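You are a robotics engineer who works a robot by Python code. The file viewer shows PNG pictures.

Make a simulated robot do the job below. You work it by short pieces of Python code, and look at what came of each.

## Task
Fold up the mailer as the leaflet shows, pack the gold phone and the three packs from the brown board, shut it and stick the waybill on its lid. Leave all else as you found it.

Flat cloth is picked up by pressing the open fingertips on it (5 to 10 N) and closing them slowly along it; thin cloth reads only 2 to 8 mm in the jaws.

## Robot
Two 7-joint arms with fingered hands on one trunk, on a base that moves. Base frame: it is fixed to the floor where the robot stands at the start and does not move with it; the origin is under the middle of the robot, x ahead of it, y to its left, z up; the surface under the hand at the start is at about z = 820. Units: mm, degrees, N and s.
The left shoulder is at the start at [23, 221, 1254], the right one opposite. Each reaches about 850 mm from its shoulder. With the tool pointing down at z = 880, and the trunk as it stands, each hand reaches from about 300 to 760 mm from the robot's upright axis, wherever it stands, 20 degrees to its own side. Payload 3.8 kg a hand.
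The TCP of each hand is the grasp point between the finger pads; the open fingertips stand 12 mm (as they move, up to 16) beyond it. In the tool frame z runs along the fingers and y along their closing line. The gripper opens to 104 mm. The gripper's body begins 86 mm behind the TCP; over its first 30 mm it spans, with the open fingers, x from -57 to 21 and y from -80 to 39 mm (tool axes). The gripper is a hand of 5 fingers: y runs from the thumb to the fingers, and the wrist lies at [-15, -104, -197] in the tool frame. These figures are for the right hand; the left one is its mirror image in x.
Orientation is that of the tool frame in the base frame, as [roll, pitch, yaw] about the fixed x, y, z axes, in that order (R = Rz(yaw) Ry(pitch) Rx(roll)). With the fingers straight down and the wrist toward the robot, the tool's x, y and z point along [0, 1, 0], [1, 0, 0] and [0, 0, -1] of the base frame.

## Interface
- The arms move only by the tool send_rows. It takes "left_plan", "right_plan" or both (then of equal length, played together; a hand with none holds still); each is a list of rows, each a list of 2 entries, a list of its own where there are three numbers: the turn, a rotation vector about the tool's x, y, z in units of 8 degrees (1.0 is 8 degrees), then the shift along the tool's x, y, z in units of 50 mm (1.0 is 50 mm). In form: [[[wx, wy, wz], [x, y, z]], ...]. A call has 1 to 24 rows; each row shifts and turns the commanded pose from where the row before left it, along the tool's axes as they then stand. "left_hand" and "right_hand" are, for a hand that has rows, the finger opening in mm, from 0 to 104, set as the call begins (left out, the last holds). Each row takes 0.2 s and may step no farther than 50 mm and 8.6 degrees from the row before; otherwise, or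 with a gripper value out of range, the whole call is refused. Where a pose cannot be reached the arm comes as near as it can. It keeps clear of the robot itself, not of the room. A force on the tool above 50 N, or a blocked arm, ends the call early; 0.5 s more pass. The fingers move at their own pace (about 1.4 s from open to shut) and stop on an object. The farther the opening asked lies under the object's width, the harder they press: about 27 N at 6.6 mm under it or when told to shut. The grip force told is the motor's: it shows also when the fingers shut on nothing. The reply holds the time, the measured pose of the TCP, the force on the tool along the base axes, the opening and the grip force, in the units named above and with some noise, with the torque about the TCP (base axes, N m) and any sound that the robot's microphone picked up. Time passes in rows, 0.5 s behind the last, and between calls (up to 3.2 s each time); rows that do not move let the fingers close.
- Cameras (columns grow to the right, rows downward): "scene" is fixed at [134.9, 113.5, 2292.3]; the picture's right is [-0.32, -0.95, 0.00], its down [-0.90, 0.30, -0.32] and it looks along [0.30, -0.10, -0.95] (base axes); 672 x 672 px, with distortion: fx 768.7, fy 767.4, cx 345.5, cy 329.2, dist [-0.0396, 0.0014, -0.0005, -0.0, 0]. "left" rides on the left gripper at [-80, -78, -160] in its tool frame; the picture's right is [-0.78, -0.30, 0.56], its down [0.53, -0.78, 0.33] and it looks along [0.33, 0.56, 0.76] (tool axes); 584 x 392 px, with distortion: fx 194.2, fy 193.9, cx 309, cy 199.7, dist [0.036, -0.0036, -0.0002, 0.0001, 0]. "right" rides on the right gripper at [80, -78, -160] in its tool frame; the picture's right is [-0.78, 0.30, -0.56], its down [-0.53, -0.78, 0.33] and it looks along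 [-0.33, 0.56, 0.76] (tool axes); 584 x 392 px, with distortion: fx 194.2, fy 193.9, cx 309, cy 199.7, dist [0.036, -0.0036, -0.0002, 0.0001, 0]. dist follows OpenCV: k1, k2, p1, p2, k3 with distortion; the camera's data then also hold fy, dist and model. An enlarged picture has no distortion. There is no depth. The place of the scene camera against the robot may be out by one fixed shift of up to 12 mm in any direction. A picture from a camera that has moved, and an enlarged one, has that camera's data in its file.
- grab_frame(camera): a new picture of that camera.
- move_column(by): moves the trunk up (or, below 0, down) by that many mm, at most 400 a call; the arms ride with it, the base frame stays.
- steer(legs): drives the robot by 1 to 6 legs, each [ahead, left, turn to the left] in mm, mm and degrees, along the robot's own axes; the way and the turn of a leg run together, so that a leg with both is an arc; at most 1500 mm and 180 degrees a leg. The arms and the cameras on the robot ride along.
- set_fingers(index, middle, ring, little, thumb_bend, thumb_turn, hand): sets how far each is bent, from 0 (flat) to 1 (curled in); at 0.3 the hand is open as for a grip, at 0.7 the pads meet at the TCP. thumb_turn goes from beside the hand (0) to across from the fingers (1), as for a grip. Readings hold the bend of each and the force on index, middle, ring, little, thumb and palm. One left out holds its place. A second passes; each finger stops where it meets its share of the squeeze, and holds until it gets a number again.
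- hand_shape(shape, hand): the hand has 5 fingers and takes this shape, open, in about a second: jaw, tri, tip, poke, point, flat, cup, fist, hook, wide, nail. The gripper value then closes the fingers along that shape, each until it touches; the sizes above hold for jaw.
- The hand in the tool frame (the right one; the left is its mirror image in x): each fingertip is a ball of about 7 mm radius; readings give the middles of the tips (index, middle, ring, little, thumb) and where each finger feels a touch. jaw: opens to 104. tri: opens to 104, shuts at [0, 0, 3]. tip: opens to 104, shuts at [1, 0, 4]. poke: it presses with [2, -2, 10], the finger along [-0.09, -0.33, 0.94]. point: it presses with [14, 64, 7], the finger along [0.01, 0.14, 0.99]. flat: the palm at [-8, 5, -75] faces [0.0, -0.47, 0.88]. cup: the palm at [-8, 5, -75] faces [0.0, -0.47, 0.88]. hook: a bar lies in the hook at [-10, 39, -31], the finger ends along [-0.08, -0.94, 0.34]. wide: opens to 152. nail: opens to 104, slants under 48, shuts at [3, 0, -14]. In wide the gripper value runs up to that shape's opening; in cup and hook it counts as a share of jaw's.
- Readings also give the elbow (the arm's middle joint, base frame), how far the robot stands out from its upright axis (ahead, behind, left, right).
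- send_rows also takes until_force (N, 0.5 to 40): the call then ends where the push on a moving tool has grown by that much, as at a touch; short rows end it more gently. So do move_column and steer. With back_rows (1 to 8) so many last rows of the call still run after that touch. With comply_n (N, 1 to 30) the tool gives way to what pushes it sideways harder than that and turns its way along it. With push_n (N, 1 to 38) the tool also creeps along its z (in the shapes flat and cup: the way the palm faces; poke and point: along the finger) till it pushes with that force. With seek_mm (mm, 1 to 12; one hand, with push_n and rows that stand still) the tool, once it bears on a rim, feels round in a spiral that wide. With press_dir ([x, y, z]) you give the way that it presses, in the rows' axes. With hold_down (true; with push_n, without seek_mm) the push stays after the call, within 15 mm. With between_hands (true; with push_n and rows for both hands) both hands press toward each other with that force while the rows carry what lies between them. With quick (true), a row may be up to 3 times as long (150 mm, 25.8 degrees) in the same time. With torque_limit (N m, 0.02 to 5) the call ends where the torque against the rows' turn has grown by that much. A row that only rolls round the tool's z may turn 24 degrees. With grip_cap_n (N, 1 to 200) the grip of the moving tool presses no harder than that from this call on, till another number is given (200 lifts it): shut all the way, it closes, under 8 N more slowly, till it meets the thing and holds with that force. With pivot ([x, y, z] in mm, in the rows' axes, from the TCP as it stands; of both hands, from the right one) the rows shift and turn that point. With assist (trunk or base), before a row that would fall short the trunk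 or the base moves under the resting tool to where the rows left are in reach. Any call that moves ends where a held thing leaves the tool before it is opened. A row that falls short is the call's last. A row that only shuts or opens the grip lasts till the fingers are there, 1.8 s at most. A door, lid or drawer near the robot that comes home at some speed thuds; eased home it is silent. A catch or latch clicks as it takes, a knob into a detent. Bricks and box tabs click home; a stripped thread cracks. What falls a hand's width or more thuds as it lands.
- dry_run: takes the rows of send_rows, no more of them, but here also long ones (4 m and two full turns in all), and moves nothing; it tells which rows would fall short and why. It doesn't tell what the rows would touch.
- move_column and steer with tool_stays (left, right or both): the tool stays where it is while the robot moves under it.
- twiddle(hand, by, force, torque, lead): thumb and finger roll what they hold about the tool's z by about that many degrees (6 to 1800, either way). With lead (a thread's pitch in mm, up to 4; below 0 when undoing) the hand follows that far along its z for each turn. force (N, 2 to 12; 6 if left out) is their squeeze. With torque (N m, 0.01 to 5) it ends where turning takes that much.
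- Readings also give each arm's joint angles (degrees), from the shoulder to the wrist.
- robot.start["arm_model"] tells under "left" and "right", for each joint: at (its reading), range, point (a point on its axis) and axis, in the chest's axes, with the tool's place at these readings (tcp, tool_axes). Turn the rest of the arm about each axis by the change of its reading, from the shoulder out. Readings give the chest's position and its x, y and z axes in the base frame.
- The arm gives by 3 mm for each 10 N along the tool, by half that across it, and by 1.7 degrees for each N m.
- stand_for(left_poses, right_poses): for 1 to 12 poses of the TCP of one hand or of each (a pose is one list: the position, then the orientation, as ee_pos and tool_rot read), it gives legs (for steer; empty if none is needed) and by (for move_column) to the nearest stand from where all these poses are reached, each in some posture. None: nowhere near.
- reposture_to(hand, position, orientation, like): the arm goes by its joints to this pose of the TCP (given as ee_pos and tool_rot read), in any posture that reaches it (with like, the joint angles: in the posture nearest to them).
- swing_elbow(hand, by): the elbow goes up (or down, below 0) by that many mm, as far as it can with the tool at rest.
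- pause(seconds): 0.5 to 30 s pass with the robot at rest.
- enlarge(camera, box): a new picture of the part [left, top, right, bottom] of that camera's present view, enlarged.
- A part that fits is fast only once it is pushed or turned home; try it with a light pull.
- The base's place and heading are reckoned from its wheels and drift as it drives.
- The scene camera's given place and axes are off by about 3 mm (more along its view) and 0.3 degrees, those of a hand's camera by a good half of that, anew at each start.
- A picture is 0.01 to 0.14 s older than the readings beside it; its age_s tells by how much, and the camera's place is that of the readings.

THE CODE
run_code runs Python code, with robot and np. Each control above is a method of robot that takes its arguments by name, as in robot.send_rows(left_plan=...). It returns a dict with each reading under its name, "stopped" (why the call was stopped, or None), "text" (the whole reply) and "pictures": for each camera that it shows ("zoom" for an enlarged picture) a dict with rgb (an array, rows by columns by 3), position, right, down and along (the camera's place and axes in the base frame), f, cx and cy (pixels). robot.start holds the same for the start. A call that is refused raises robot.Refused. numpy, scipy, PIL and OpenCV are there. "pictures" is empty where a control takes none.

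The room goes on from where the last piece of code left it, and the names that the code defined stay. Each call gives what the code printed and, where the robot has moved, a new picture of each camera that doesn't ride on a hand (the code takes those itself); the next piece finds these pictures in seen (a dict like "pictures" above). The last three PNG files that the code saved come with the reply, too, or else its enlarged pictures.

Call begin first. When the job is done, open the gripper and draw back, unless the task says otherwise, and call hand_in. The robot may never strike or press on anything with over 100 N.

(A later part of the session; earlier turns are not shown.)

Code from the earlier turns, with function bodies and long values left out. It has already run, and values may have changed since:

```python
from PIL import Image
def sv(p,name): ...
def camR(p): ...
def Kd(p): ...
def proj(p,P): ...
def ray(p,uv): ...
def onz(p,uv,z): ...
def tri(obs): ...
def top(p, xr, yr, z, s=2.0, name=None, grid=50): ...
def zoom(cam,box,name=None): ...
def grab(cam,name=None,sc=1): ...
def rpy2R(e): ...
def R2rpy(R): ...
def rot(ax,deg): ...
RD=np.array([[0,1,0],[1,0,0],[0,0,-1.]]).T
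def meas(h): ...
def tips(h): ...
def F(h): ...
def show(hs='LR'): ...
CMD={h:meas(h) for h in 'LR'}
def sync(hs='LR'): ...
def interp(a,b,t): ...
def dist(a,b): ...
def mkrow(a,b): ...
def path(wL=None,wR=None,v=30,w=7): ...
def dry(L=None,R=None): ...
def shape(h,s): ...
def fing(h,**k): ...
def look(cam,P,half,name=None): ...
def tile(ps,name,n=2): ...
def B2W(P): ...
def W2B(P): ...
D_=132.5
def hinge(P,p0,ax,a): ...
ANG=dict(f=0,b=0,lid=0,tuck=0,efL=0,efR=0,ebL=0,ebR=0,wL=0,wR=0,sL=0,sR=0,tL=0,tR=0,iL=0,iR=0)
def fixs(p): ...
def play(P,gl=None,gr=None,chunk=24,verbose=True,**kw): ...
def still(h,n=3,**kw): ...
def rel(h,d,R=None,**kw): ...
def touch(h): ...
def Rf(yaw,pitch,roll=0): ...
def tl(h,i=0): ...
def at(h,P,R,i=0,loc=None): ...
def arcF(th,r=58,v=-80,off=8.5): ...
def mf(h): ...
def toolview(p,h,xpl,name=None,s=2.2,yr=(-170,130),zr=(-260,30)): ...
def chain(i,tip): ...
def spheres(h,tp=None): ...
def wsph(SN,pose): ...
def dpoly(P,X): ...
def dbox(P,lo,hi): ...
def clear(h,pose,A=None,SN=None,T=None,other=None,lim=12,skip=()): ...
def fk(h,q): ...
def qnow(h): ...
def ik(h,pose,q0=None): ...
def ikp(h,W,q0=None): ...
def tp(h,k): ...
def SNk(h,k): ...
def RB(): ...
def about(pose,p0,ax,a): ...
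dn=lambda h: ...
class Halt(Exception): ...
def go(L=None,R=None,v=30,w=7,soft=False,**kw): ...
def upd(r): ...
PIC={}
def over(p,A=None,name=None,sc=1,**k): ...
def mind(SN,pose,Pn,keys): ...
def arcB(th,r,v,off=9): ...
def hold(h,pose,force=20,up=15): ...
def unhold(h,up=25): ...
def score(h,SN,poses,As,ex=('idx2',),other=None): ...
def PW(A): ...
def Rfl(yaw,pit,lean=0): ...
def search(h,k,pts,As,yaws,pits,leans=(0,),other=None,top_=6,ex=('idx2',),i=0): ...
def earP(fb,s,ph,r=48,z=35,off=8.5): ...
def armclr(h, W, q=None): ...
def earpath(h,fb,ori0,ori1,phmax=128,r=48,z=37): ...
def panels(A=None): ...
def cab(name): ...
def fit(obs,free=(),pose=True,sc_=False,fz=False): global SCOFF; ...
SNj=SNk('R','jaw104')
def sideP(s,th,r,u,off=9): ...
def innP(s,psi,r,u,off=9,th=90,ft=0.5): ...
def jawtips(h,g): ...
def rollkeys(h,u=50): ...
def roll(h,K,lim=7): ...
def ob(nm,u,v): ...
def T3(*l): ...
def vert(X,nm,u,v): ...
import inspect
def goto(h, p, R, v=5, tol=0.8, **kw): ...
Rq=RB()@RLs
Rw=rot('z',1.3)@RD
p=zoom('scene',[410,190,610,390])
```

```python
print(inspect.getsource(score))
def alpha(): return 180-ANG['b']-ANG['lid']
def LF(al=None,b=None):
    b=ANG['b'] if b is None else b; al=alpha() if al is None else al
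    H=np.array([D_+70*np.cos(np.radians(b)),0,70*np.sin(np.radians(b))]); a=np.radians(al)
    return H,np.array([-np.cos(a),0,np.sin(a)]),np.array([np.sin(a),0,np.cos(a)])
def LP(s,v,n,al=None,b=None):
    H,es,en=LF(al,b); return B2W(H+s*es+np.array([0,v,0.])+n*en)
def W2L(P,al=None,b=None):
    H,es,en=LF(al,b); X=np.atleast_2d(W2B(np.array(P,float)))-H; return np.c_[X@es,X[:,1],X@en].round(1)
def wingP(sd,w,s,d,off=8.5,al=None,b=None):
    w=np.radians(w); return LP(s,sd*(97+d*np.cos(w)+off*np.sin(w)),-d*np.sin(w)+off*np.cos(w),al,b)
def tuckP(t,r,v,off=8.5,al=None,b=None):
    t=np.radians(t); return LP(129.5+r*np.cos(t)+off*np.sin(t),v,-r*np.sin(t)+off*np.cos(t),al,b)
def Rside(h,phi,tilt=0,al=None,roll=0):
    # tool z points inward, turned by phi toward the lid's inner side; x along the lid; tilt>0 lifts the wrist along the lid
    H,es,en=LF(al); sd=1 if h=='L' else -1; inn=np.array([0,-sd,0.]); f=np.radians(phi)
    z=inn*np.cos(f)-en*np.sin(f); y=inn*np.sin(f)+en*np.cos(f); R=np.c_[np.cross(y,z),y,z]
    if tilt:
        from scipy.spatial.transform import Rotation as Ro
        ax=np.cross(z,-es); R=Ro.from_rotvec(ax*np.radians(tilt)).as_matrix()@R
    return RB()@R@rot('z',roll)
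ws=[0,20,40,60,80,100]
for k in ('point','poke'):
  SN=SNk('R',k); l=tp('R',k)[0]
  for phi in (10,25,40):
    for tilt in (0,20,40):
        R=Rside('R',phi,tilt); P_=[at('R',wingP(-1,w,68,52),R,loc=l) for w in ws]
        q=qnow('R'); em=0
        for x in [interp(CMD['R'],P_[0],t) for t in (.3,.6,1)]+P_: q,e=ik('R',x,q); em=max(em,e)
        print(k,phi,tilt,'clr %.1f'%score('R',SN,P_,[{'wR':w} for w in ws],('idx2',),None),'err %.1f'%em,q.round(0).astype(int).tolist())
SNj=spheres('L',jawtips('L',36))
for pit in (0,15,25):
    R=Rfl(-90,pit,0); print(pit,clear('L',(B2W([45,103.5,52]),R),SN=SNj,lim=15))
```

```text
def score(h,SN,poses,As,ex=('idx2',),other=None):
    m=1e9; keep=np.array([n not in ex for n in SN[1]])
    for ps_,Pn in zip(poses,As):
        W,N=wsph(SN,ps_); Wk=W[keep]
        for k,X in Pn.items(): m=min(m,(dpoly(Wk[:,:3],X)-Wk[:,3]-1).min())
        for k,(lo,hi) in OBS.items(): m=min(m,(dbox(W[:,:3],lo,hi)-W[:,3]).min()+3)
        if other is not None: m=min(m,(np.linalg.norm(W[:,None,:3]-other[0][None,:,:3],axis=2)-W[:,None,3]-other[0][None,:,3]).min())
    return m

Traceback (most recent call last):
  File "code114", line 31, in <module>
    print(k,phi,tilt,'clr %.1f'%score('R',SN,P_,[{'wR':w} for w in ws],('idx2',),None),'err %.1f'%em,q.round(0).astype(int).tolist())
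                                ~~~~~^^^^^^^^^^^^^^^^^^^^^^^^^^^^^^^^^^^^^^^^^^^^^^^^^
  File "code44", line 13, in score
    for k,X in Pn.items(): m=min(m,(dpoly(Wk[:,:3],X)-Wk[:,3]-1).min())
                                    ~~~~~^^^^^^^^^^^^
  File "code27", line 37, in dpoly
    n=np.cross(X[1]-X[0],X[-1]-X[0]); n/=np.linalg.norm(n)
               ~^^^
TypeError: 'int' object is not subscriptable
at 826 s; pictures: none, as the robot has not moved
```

```python
def ikrun(h,P_,q=None,start=None):
    q=qnow(h) if q is None else q; em=0; s=CMD[h] if start is None else start
    for t in (.2,.4,.6,.8): q,e=ik(h,interp(s,P_[0],t),q)
    qs=[]
    for x in P_: q,e=ik(h,x,q); em=max(em,e); qs.append(q.round(0).astype(int).tolist())
    return em,qs
As=[PW({'wR':w}) for w in ws]
for k in ('point','poke'):
  SN=SNk('R',k); l=tp('R',k)[0]
  for phi in (10,25,40):
    for tilt in (0,20,40):
        R=Rside('R',phi,tilt); P_=[at('R',wingP(-1,w,68,52),R,loc=l) for w in ws]
        em,qs=ikrun('R',P_)
        print(k,phi,tilt,'clr %.1f'%score('R',SN,P_,As,('idx2',),None),'err %.1f'%em,qs[0],qs[-1])
SNj=spheres('L',jawtips('L',36))
for pit in (0,15,25):
    R=Rfl(-90,pit,0); print(pit,clear('L',(B2W([45,103.5,52]),R),SN=SNj,lim=15))
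```

```text
point 10 0 clr 3.5 err 0.0 [8, 39, -11, 86, 131, -57, -3] [-6, 40, -10, 103, 129, -47, -2]
point 10 20 clr 2.9 err 0.0 [9, 48, -12, 96, 115, -52, 6] [-3, 51, -11, 113, 110, -41, 12]
point 10 40 clr 1.1 err 0.0 [13, 53, -14, 105, 93, -53, 19] [2, 56, -12, 122, 83, -46, 31]
point 25 0 clr 6.7 err 0.0 [25, 36, -18, 66, 131, -79, -5] [9, 39, -15, 88, 131, -67, -3]
point 25 20 clr 6.1 err 0.0 [25, 43, -18, 77, 118, -73, -4] [11, 47, -16, 98, 117, -62, 1]
point 25 40 clr 4.2 err 0.0 [26, 48, -19, 89, 103, -69, 0] [14, 53, -17, 108, 100, -60, 9]
point 40 0 clr 9.7 err 0.0 [49, 30, -35, 33, 134, -101, -15] [29, 40, -32, 69, 138, -84, -8]
point 40 20 clr 9.1 err 0.0 [43, 34, -25, 52, 116, -95, -15] [26, 40, -22, 80, 118, -83, -6]
point 40 40 clr 7.0 err 0.0 [41, 41, -25, 69, 105, -87, -15] [27, 46, -22, 93, 106, -78, -5]
poke 10 0 clr 9.6 err 0.0 [23, 33, -15, 71, 126, -61, -1] [9, 35, -15, 92, 124, -50, 2]
poke 10 20 clr 9.0 err 0.0 [25, 40, -18, 82, 110, -57, 7] [13, 44, -18, 101, 105, -46, 16]
poke 10 40 clr 7.9 err 0.0 [29, 43, -21, 92, 88, -58, 18] [19, 47, -21, 110, 80, -52, 31]
poke 25 0 clr 9.9 err 0.0 [39, 27, -20, 48, 125, -82, -7] [22, 31, -18, 76, 125, -70, 0]
poke 25 20 clr 8.8 err 0.0 [39, 34, -23, 63, 112, -76, -4] [25, 38, -21, 87, 111, -65, 4]
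poke 25 40 clr 6.2 err 0.0 [39, 38, -25, 76, 97, -72, 0] [28, 43, -24, 97, 94, -64, 12]
poke 40 0 clr -2.7 err 11.4 [62, 19, -39, 11, 130, -101, -20] [41, 32, -40, 56, 138, -84, -9]
poke 40 20 clr -1.7 err 0.0 [57, 24, -28, 33, 110, -96, -19] [37, 31, -25, 70, 112, -84, -5]
poke 40 40 clr -3.7 err 0.0 [51, 31, -29, 57, 100, -87, -15] [38, 36, -28, 83, 100, -79, -3]
0 sL:13.3(thb2) iL:14.6(idx2)
15 tL:10.5(lit2) iL:10.5(lit2) sL:11.9(thb2) efL:14.9(thb2)
25 tL:7.5(lit2) iL:7.5(lit2) sL:10.0(thb2) efL:13.0(thb2) ebL:13.9(lit2)
at 826 s; pictures: none, as the robot has not moved
```

```python
Rpl=Rfl(-90,0,0)
shape('L','jaw'); shape('R','poke')
Rr=Rside('R',17,10); lR=tp('R','poke')[0]; print(lR, tl('R',0))
st=at('R',wingP(-1,0,68,52,20),Rr,loc=lR)
wp=[(st[0]+[-60,-90,40],Rr),(st[0]+[5,-70,0],Rr),st]
for x in wp: print(clear('R',x,lim=25))
print(dry(R=wp,L=[(B2W([45,103.5,105]),Rpl),(B2W([45,103.5,52]),Rpl)]))
go(L=[(B2W([40,130,115]),Rpl),(B2W([45,103.5,100]),Rpl)],gl=40,R=wp[:2],v=30)
goto('L',B2W([45,104,92]),Rpl,v=8)
go(L=(CMD['L'][0]+[0,0,-42],Rpl),v=5,until_force=2.5); show('L'); print(W2B(tips('L')).round(1))
go(R=st,v=8,until_force=3); show('R'); print(W2L(tips('R')[0]))
p=zoom('scene',[400,170,640,410]); over(p,None,'s.png',1.3)
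p=grab('right'); over(p,None,'r.png',2)
```

```text
[ 1.9 -1.2  3. ] [1.4 3.2 4.1]


wR:15.7(idx2)
Traceback (most recent call last):
  File "code116", line 7, in <module>
    print(dry(R=wp,L=[(B2W([45,103.5,105]),Rpl),(B2W([45,103.5,52]),Rpl)]))
          ~~~^^^^^^^^^^^^^^^^^^^^^^^^^^^^^^^^^^^^^^^^^^^^^^^^^^^^^^^^^^^^^
  File "code6", line 56, in dry
    r=robot.dry_run(**args); return r['text']
Refused: give rows for one hand, or as many for the one as for the other
at 828 s; pictures: scene
```

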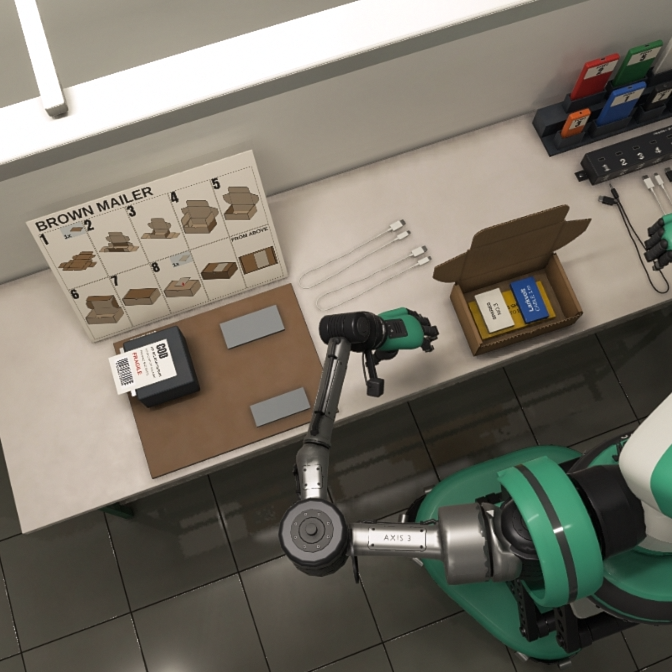

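```python
print(dry(R=wp)); print(dry(L=[(B2W([45,103.5,105]),Rpl),(B2W([45,103.5,52]),Rpl)]))
go(L=[(B2W([40,130,115]),Rpl),(B2W([45,103.5,100]),Rpl)],gl=40,v=30)
go(R=wp[:2],v=25)
goto('L',B2W([45,104,92]),Rpl,v=8)
go(L=(CMD['L'][0]+[0,0,-42],Rpl),v=5,until_force=2.5); show('L'); print(W2B(tips('L')).round(1))
lR=tl('R',0); print(lR)
st=at('R',wingP(-1,0,68,52,20),Rr,loc=lR)
go(R=st,v=8,until_force=3); show('R'); print(W2L(tips('R')[0]))
p=zoom('scene',[400,170,640,410]); over(p,None,'s.png',1.3)
p=grab('right'); over(p,None,'r.png',2)
```

```text
every row is in reach
right fingertips at the last pose, as now bent (base frame): [[633.0, -538.0, 961.0], [644.0, -588.0, 958.0], [644.0, -599.0, 944.0], [644.0, -607.0, 933.0], [644.0, -579.0, 972.0]]
every row is in reach
left fingertips at the last pose, as now bent (base frame): [[513.0, -338.0, 871.0], [530.0, -342.0, 871.0], [546.0, -342.0, 874.0], [562.0, -341.0, 894.0], [520.0, -223.0, 875.0]]
L p [ 516.2 -284.8  871.2] rpy [-179.8    0.3   -0.2] F [ 0.  -0.3 -0.2] gap 40.9 ff [0.0, 0.0, 0.0, 0.1, 0.0, 0.0] q [73, 51, -89, 101, 103, -51, -51]
[[ 36.5  75.6  44. ]
 [ 54.   75.3  44.6]
 [ 70.1  75.4  47.4]
 [ 85.4  73.2  60.4]
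 [ 43.2 130.3  45.2]]
[2.7 0.4 2.2]
R p [ 631.1 -541.1  959.3] rpy [-158.   -80.5   85.4] F [ 0.9  0.6 -0.1] gap 0.2 ff [0.0, 0.1, 0.1, 0.0, 0.0, 0.1] q [33, 35, -22, 66, 121, -68, -2]
[[  70.4 -150.1   17.1]]
at 844 s; pictures: scene, s.png, r.png
```

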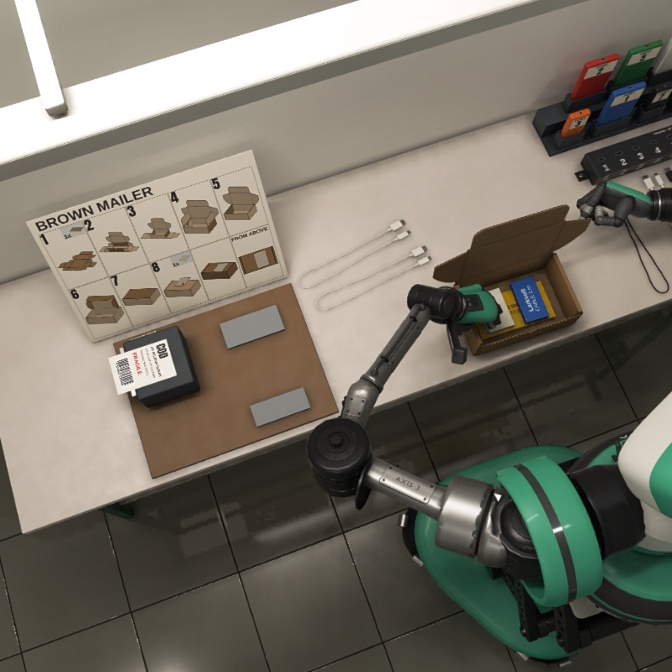

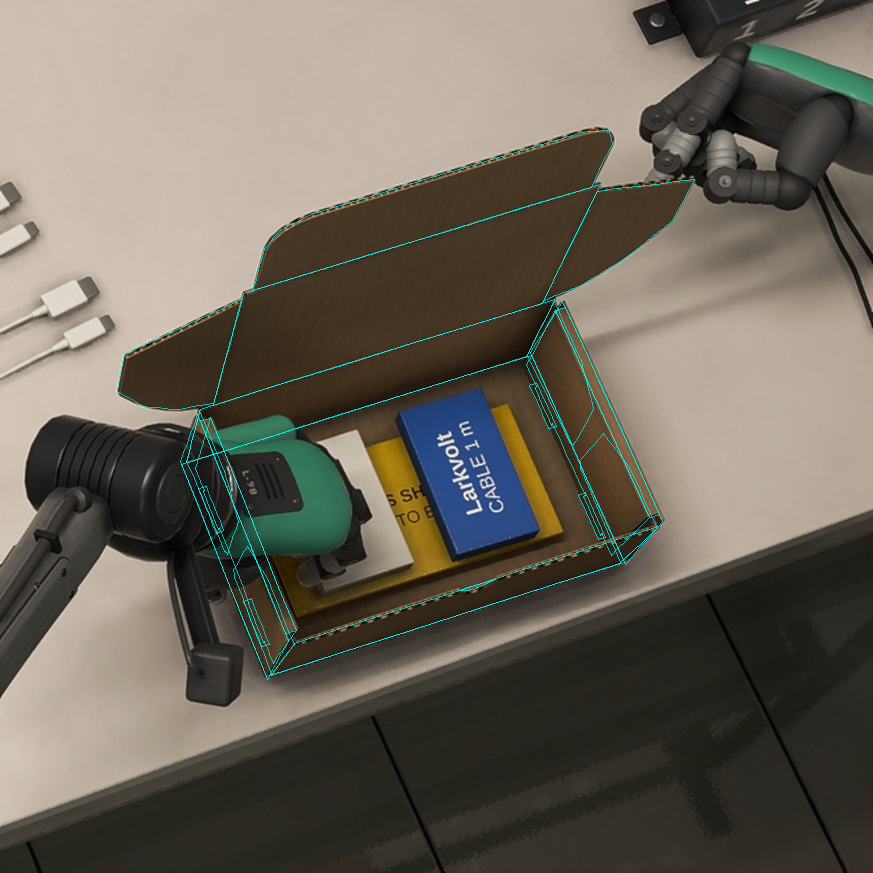

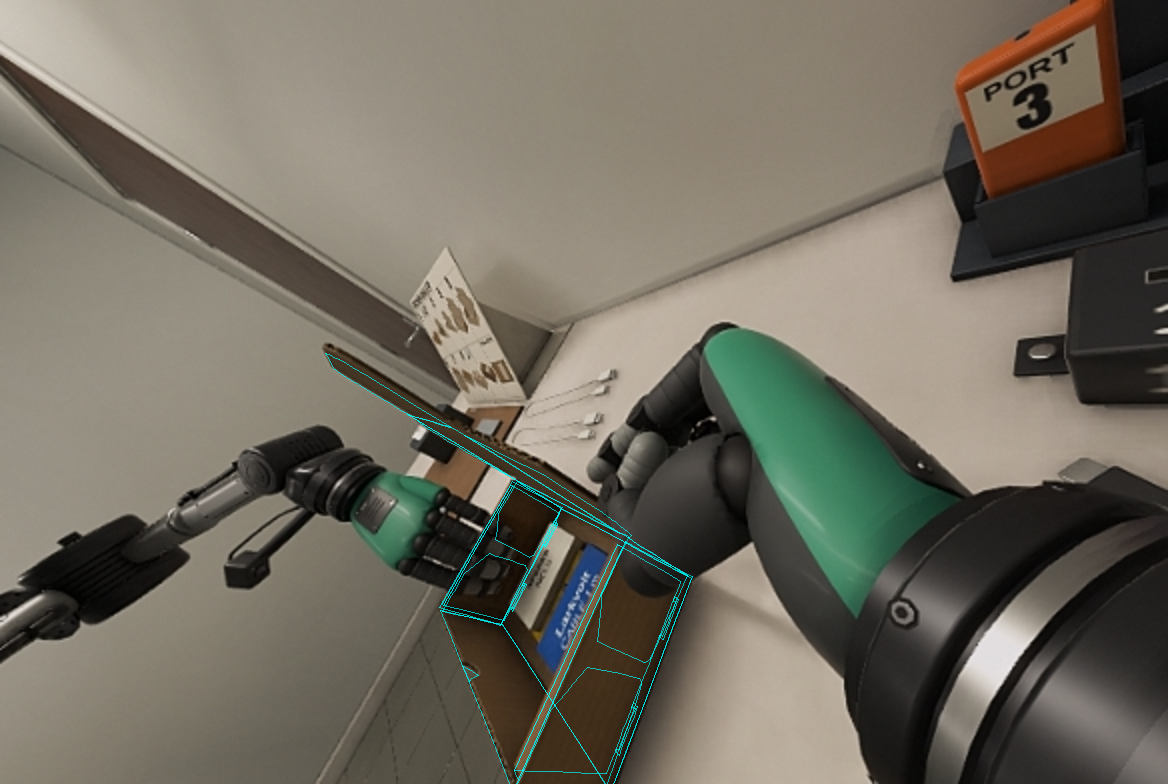

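```python
go(L=(CMD['L'][0]+[0,0.8,0],Rpl),v=2)
still('L',8,gl=0,grip_cap_n=12,comply_n=2); show('L'); print(W2B(tips('L')).round(1))
def wingpush(h,R,loc,w0,w1,s=68,d=52,step=5,uf=5,dz=np.zeros(3)):
    sd=1 if h=='L' else -1
    n=int(np.ceil(abs(w1-w0)/step))
    W=[at(h,wingP(sd,w,s,d)+dz,R,loc=loc) for w in np.linspace(w0,w1,n+1)]
    r=go(**{h:W},v=5,until_force=uf,soft=True); still(h,2)
    t=W2L(tips(h)[0])[0]; dv=abs(t[1])-97; dn_=-t[2]; rr=np.hypot(dv,dn_)
    print('tip',t,'w~%.1f d~%.1f'%(np.degrees(np.arctan2(dn_,dv)+np.arcsin(8.5/rr)),np.sqrt(rr**2-8.5**2)),'F',mf(h),'touch',touch(h))
    return r
wingpush('R',Rr,lR,0,20); show('L')
wingpush('R',Rr,lR,20,45); show('L')
p=zoom('scene',[400,170,640,410]); over(p,{'wR':45},'s.png',1.3)
```

```text
L p [ 518.4 -282.2  871.9] rpy [-179.8    0.1   -0.3] F [0.3 1.2 0.7] gap 3.3 ff [4.7, 4.6, 0.3, 1.4, 11.7, 0.0] q [73, 51, -89, 101, 103, -51, -52]
[[ 39.1  99.1  45.7]
 [ 55.8  98.9  45.6]
 [ 72.2  98.1  49.3]
 [ 88.5  99.   61.3]
 [ 45.6 117.8  46.4]]
tip [  68.4 -150.4  -10.6] w~20.2 d~53.8 F [ 1.3 -0.5 -0.3] touch [[2.9, -4.2, 5.3], None, None, None, None]
L p [ 518.  -282.6  872. ] rpy [-179.8    0.2   -0.4] F [-0.1 -0.4  0.2] gap 3.5 ff [4.2, 4.6, 0.7, 2.5, 12.1, 0.1] q [73, 51, -89, 101, 103, -51, -52]
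tip [  68.2 -141.3  -33.3] w~45.8 d~54.8 F [ 1.  -0.7 -0.4] touch [[2.0, -6.0, 6.3], None, None, None, None]
L p [ 517.8 -282.8  871.9] rpy [-179.7    0.2   -0.5] F [-1.4 -0.4  0.6] gap 3.6 ff [3.0, 4.5, 1.2, 4.8, 13.3, 0.1] q [73, 51, -89, 101, 103, -51, -52]
at 853 s; pictures: scene, s.png
```

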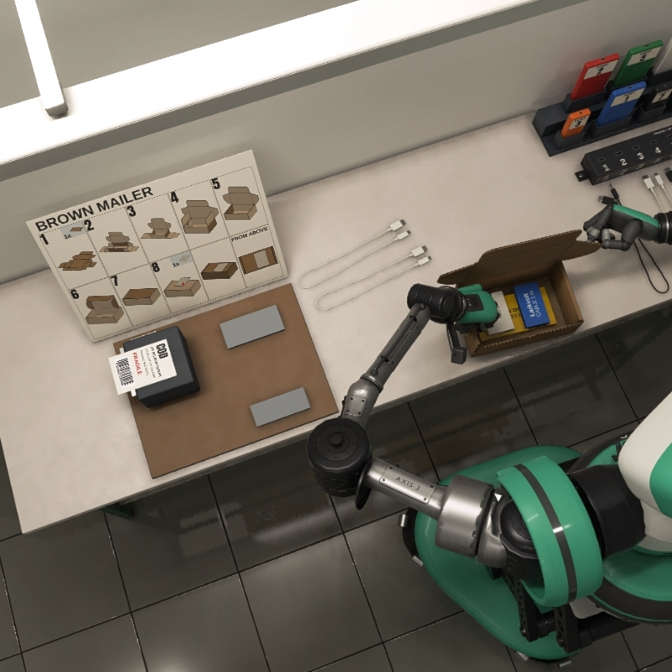

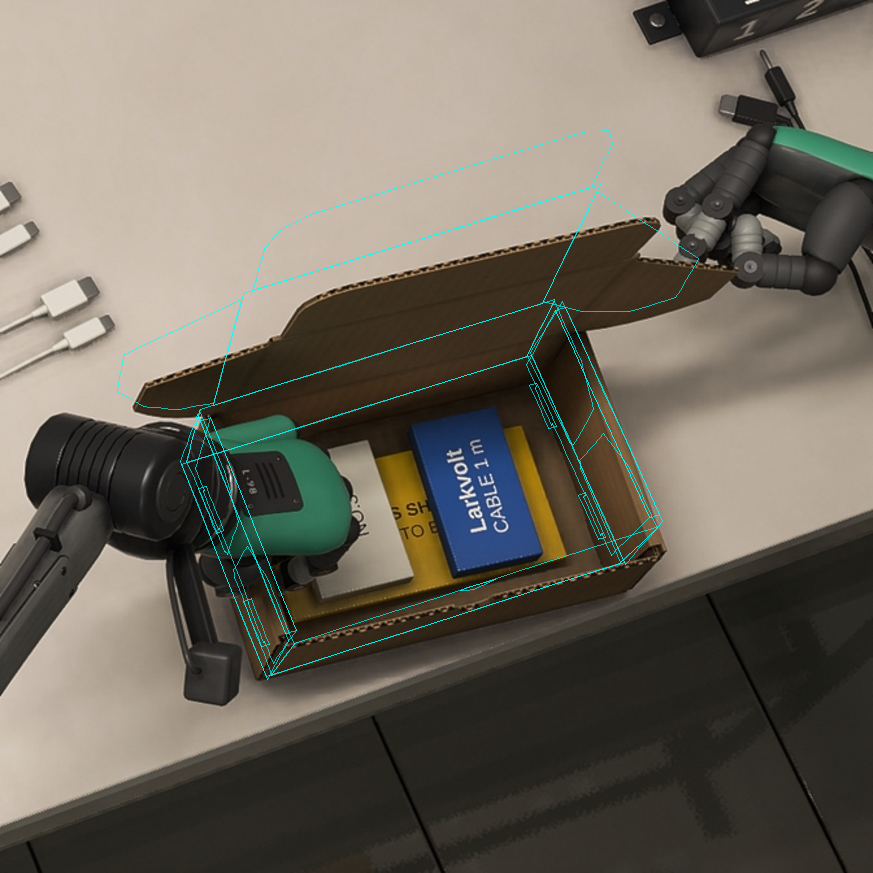

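```python
p=zoom('scene',[410,190,610,390]); I=Image.fromarray(np.asarray(p['rgb']).astype(np.uint8)).resize((1008,1008),Image.BICUBIC); I.save('s.png'); PIC['s']=(p,1.5)
p=grab('right','r.png',2); PIC['r']=(p,2)
p=grab('left','l.png',2); PIC['l']=(p,2)
```

```text
at 853 s; pictures: s.png, r.png, l.png
```

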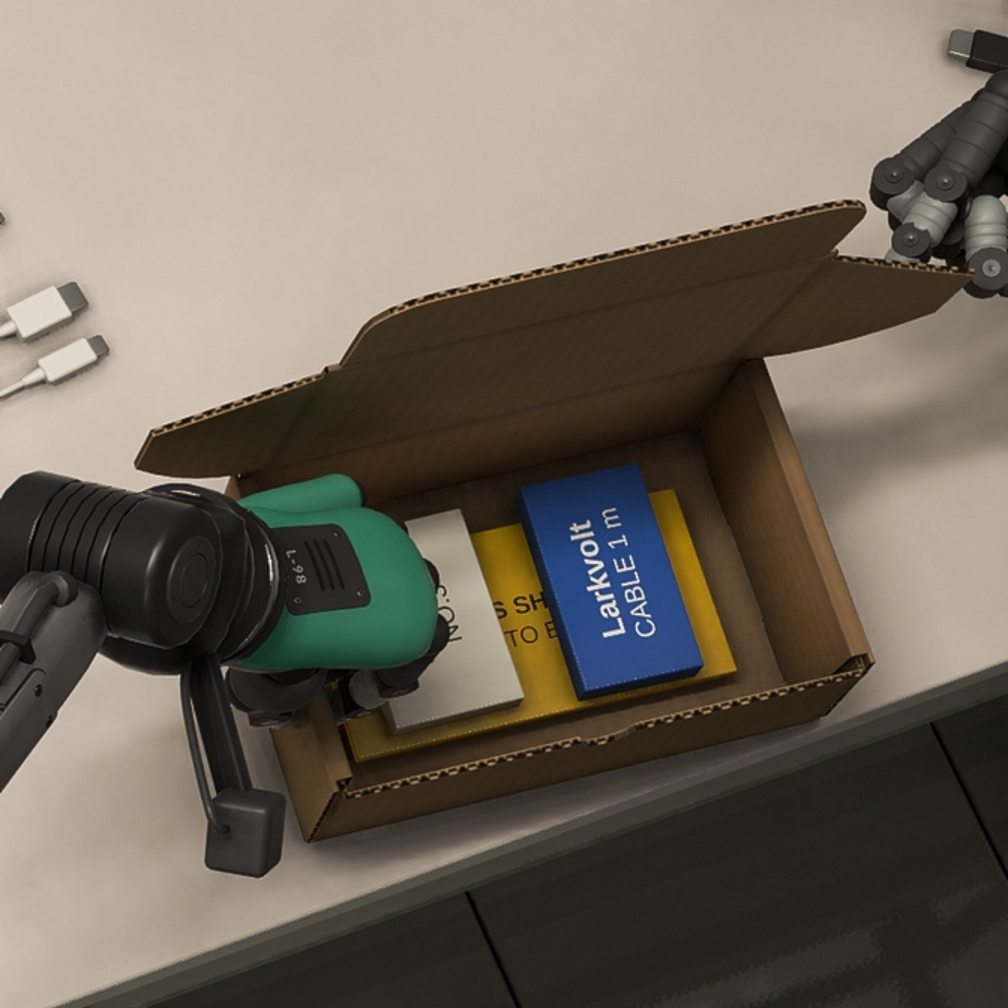

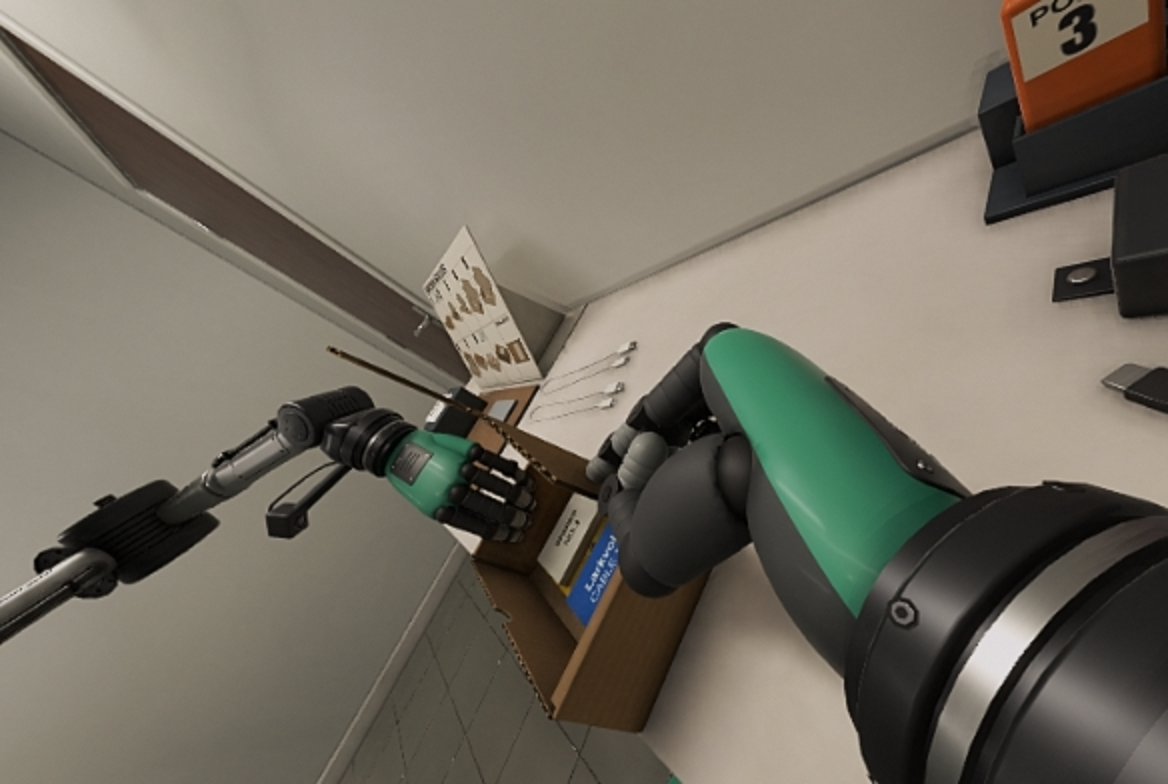

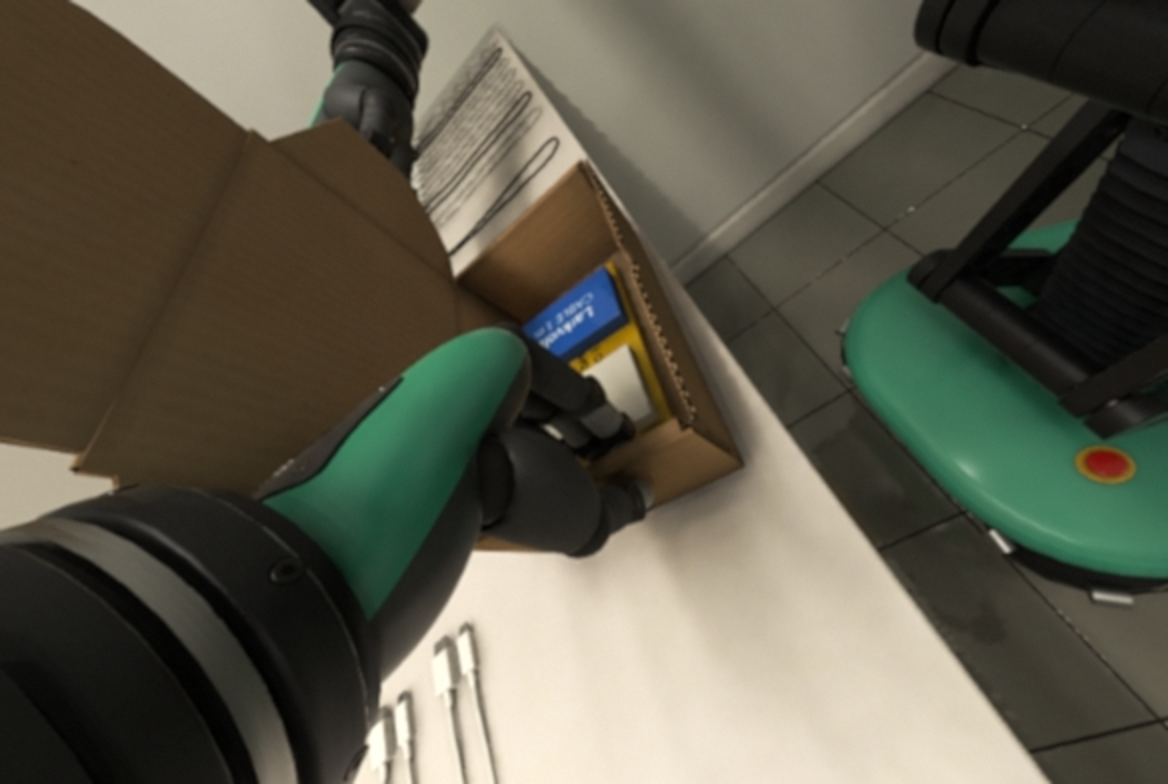

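```python
fit({'s':[('wL',4,152,432),('wL',3,136,466),('wR',4,973,272),('lid',1,327,370),('lid',2,836,252),('sR',1,874,660),('f',1,343,794),('f',2,864,671),('sL',0,307,841),('base',3,820,719),('wR',5,829,259),('wR',3,937,309)],
     'l':[('lid',1,76,468),('lid',2,251,131),('wR',4,344,121),('sL',0,743,464),('f',2,584,162)]},free=('b','f','lid','wR'))
over(PIC['s'][0],None,'s.png',1.5); over(PIC['r'][0],None,'r.png',2)
print(alpha(), W2L(tips('R')[0]))
```

```text
o [ 465.7 -382.5  822.5] yaw -4.49 SCOFF [  3. -13.   0.] {'b': 93.5, 'f': 87.3, 'lid': 1.0, 'wR': 10.2} res [0.5 0.6 1.  0.9 0.6 1.  1.1 1.1 0.6 1.4 0.9 0.4 2.7 3.7 1.1 1.2 2.6]
85.4519900695526 [[  70.1 -137.6    3.3]]
at 853 s; pictures: s.png, r.png
```

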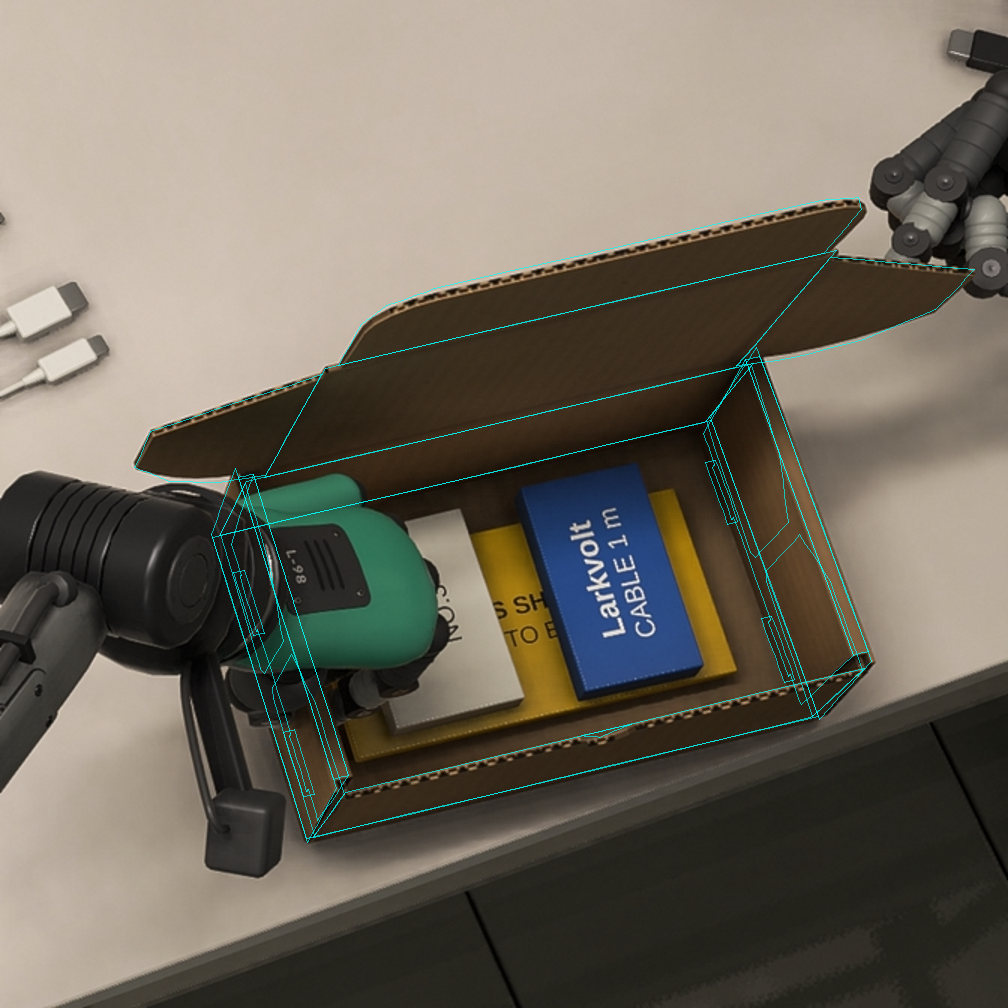

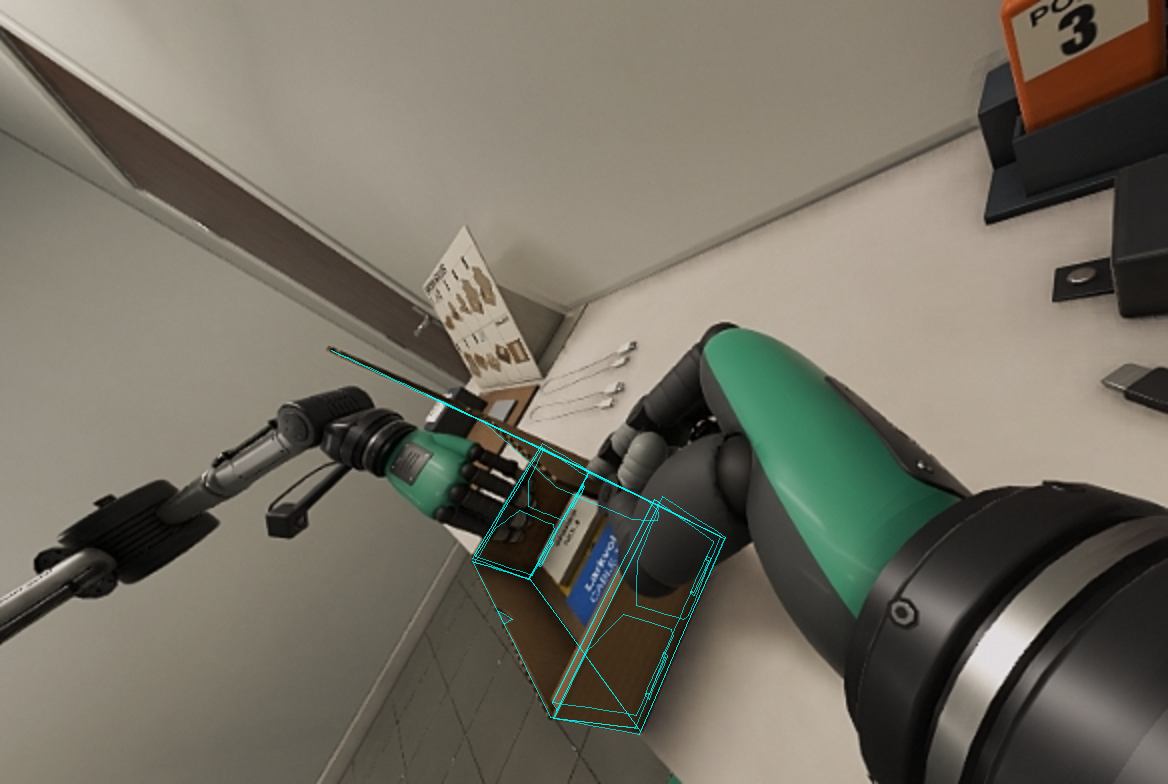

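```python
go(R=at('R',wingP(-1,11,68,50),Rr,loc=lR),v=4,until_force=4)
wingpush('R',Rr,lR,11,45,d=50); show('L')
p=zoom('scene',[410,190,610,390]); over(p,{'wR':45},'s.png',1.5)
```

```text
tip [  68.4 -140.3  -30.1] w~44.1 d~52.0 F [ 2.3 -1.2 -0.8] touch [[1.8, -3.1, 7.6], None, None, None, None]
L p [ 517.7 -282.4  872. ] rpy [-179.6    0.1   -0.9] F [-1.1  0.7  2.6] gap 2.8 ff [1.7, 3.6, 1.0, 7.0, 14.2, 0.0] q [73, 51, -89, 101, 103, -51, -52]
at 857 s; pictures: scene, s.png
```

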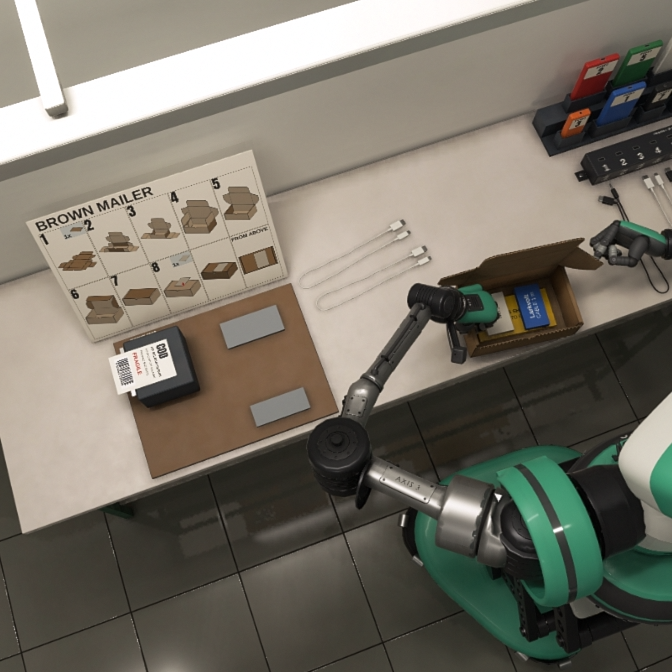

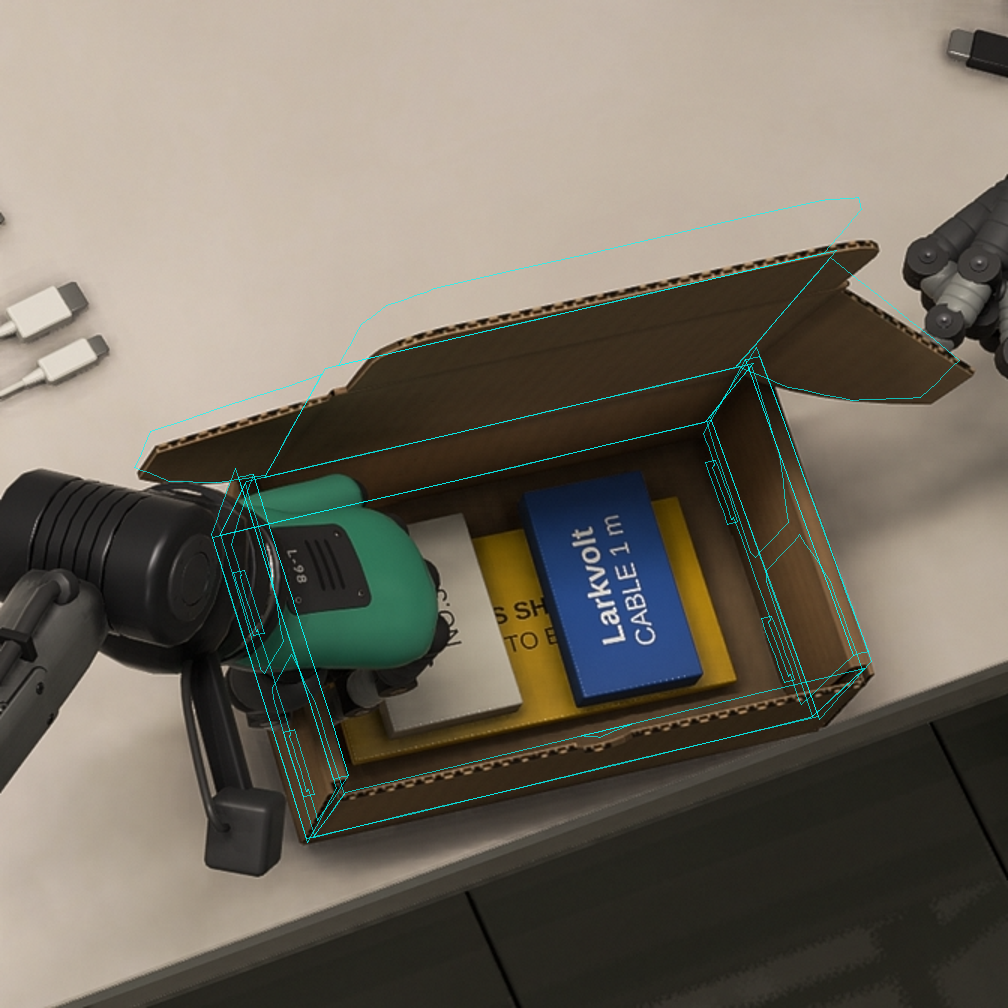

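```python
fit({'s':[('wL',4,156,448),('wL',3,139,478),('wR',4,971,371),('lid',1,333,393),('lid',2,850,285),('sR',1,873,674),('f',1,339,799),('f',2,863,686),('sL',0,303,843),('base',3,817,731),('wR',3,934,404)]},free=('b','lid','wR'))
print(alpha(), W2L(tips('R')[0]))
wingpush('R',Rr,lR,ANG['wR']+3,72,d=49); show('L')
p=zoom('scene',[410,190,610,390]); over(p,{'wR':72},'s.png',1.5)
```

```text
o [ 462.4 -379.8  822.5] yaw -5.64 SCOFF [  3. -13.   0.] {'b': 93.4, 'lid': 4.7, 'wR': 36.5} res [0.2 0.7 1.8 0.3 0.7 1.2 0.8 1.2 1.5 0.3 0.2]
81.84698003040712 [[  69.3 -140.7  -19.6]]
tip [  68.1 -120.8  -46.2] w~72.2 d~51.3 F [ 0.4 -1.6  0.6] touch [[5.1, 6.7, 10.5], None, None, None, None]
L p [ 516.9 -283.9  872.5] rpy [-179.6    0.2   -0.7] F [-1.6  2.   1.1] gap 2.1 ff [1.9, 3.6, 0.7, 4.7, 13.1, 0.0] q [73, 51, -89, 101, 103, -51, -52]
at 860 s; pictures: scene, s.png
```

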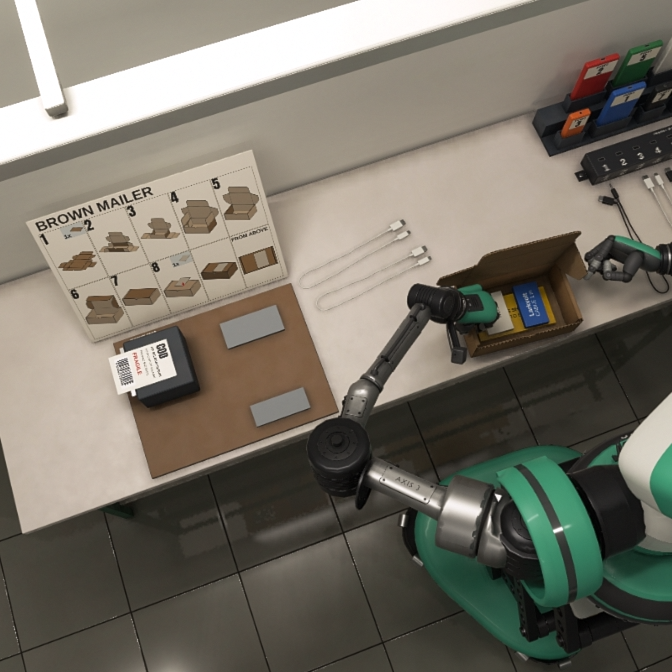

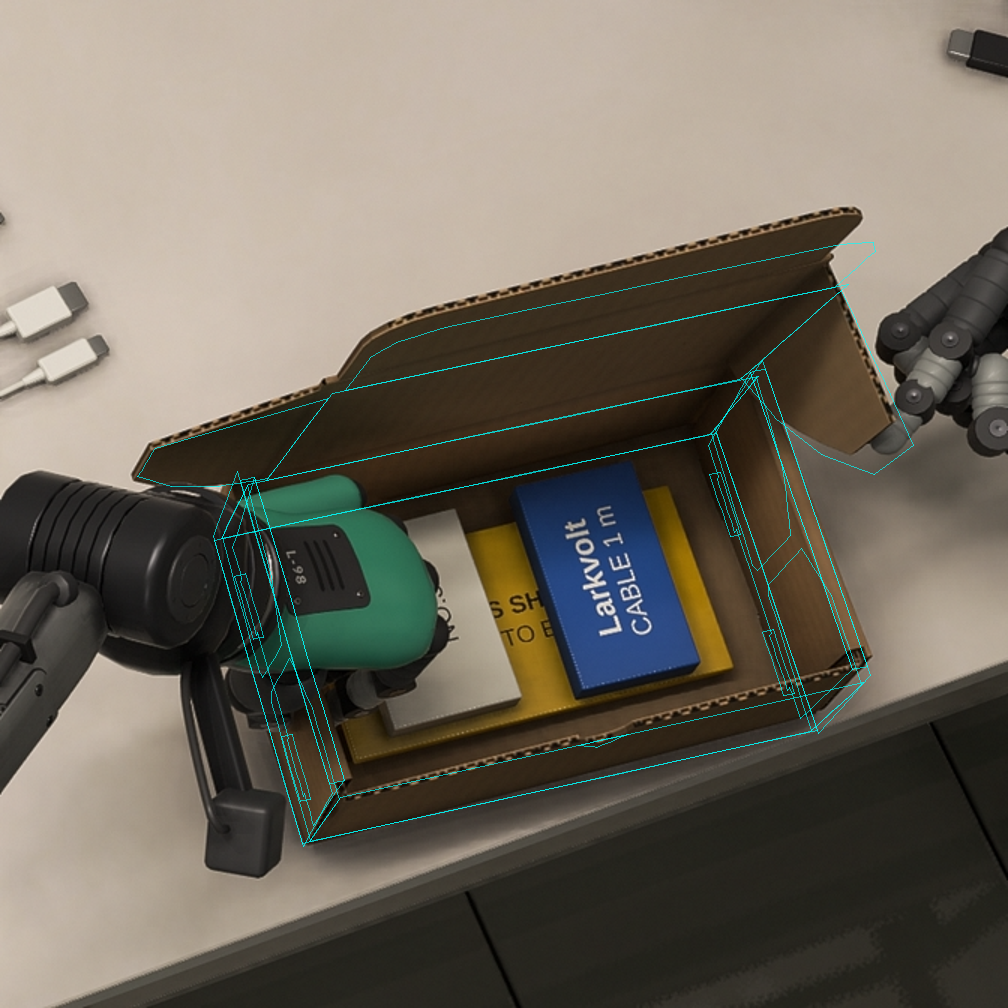

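```python
fit({'s':[('wL',4,149,444),('wL',3,133,475),('wR',4,895,420),('lid',1,322,379),('lid',2,831,256),('sR',1,871,660),('f',1,339,799),('f',2,861,672),('sL',0,303,843),('base',3,816,720),('wR',3,856,452)]},free=('b','lid','wR'))
print(alpha(), W2L(tips('R')[0]))
go(R=at('R',wingP(-1,ANG['wR']+1,72,47),Rr,loc=lR),v=3,until_force=4)
wingpush('R',Rr,lR,ANG['wR']+3,88,d=45,s=72); show('L')
p=zoom('scene',[410,190,610,390]); over(p,{'wR':88},'s.png',1.5)
```

```text
o [ 464.8 -380.9  822.5] yaw -3.97 SCOFF [  3. -13.   0.] {'b': 92.0, 'lid': 4.1, 'wR': 75.5} res [1.4 1.2 0.6 0.3 0.3 1.3 1.7 1.1 2.2 1.3 1.2]
83.92286337998328 [[  67.1 -122.   -56.4]]
tip [  72.9 -107.7  -46.9] w~87.3 d~47.3 F [-0.4 -0.5  0.1] touch [None, [-8.5, 18.0, -22.2], None, None, None]
L p [ 516.9 -284.2  872.3] rpy [-179.7    0.3   -0.4] F [-0.3  0.4  0.2] gap 2.7 ff [4.3, 4.7, 0.3, 2.2, 11.9, 0.1] q [73, 51, -89, 101, 103, -51, -52]
at 863 s; pictures: scene, s.png
```

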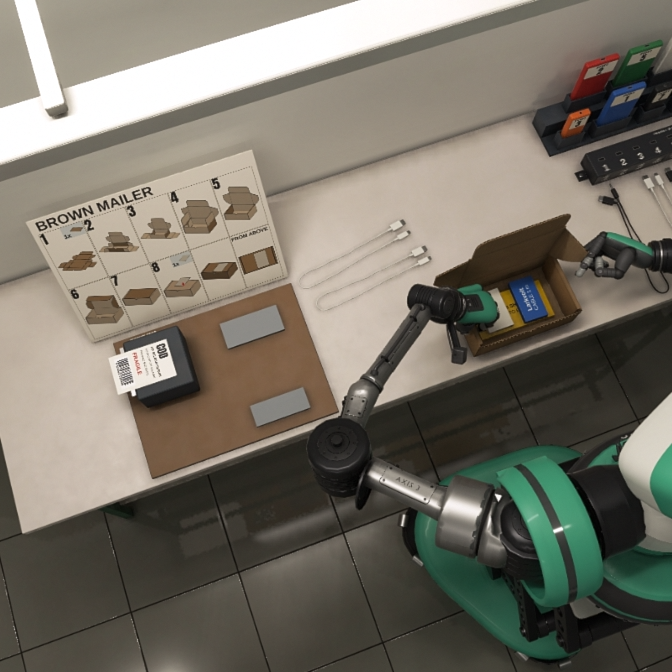

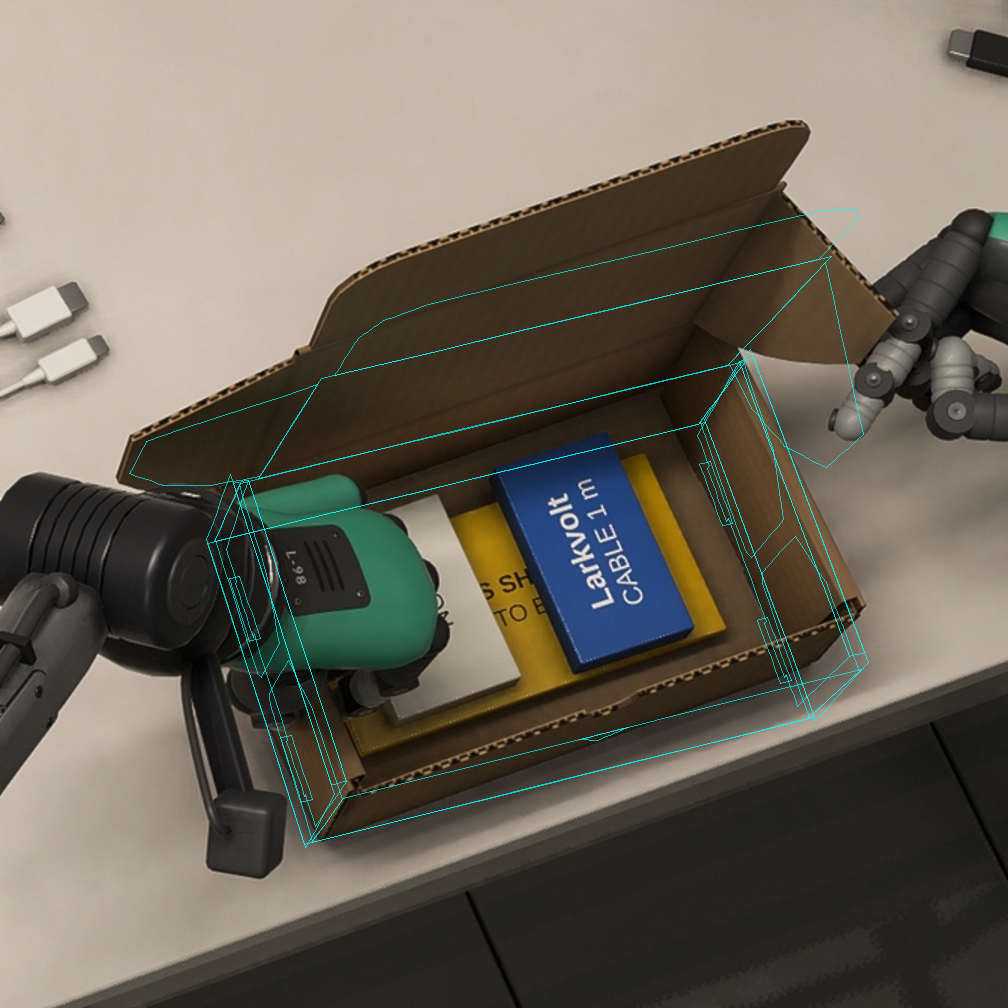

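```python
rel('R',[-8,-10,0],v=4,until_force=3); rel('R',[0,-45,0],v=8,until_force=3); show('R')
p=zoom('scene',[410,190,610,390]); I=Image.fromarray(np.asarray(p['rgb']).astype(np.uint8)).resize((1008,1008),Image.BICUBIC); I.save('s.png'); PIC['s']=(p,1.5)
p=grab('right','r.png',2); PIC['r']=(p,2)
```

```text
R p [ 524.3 -551.5  959.6] rpy [-158.7  -80.6   86. ] F [-0.1 -0.4 -0.6] gap 0.2 ff [0.0, 0.0, 0.1, 0.0, 0.1, 0.1] q [6, 46, -10, 93, 126, -61, 0]
at 867 s; pictures: scene, s.png, r.png
```

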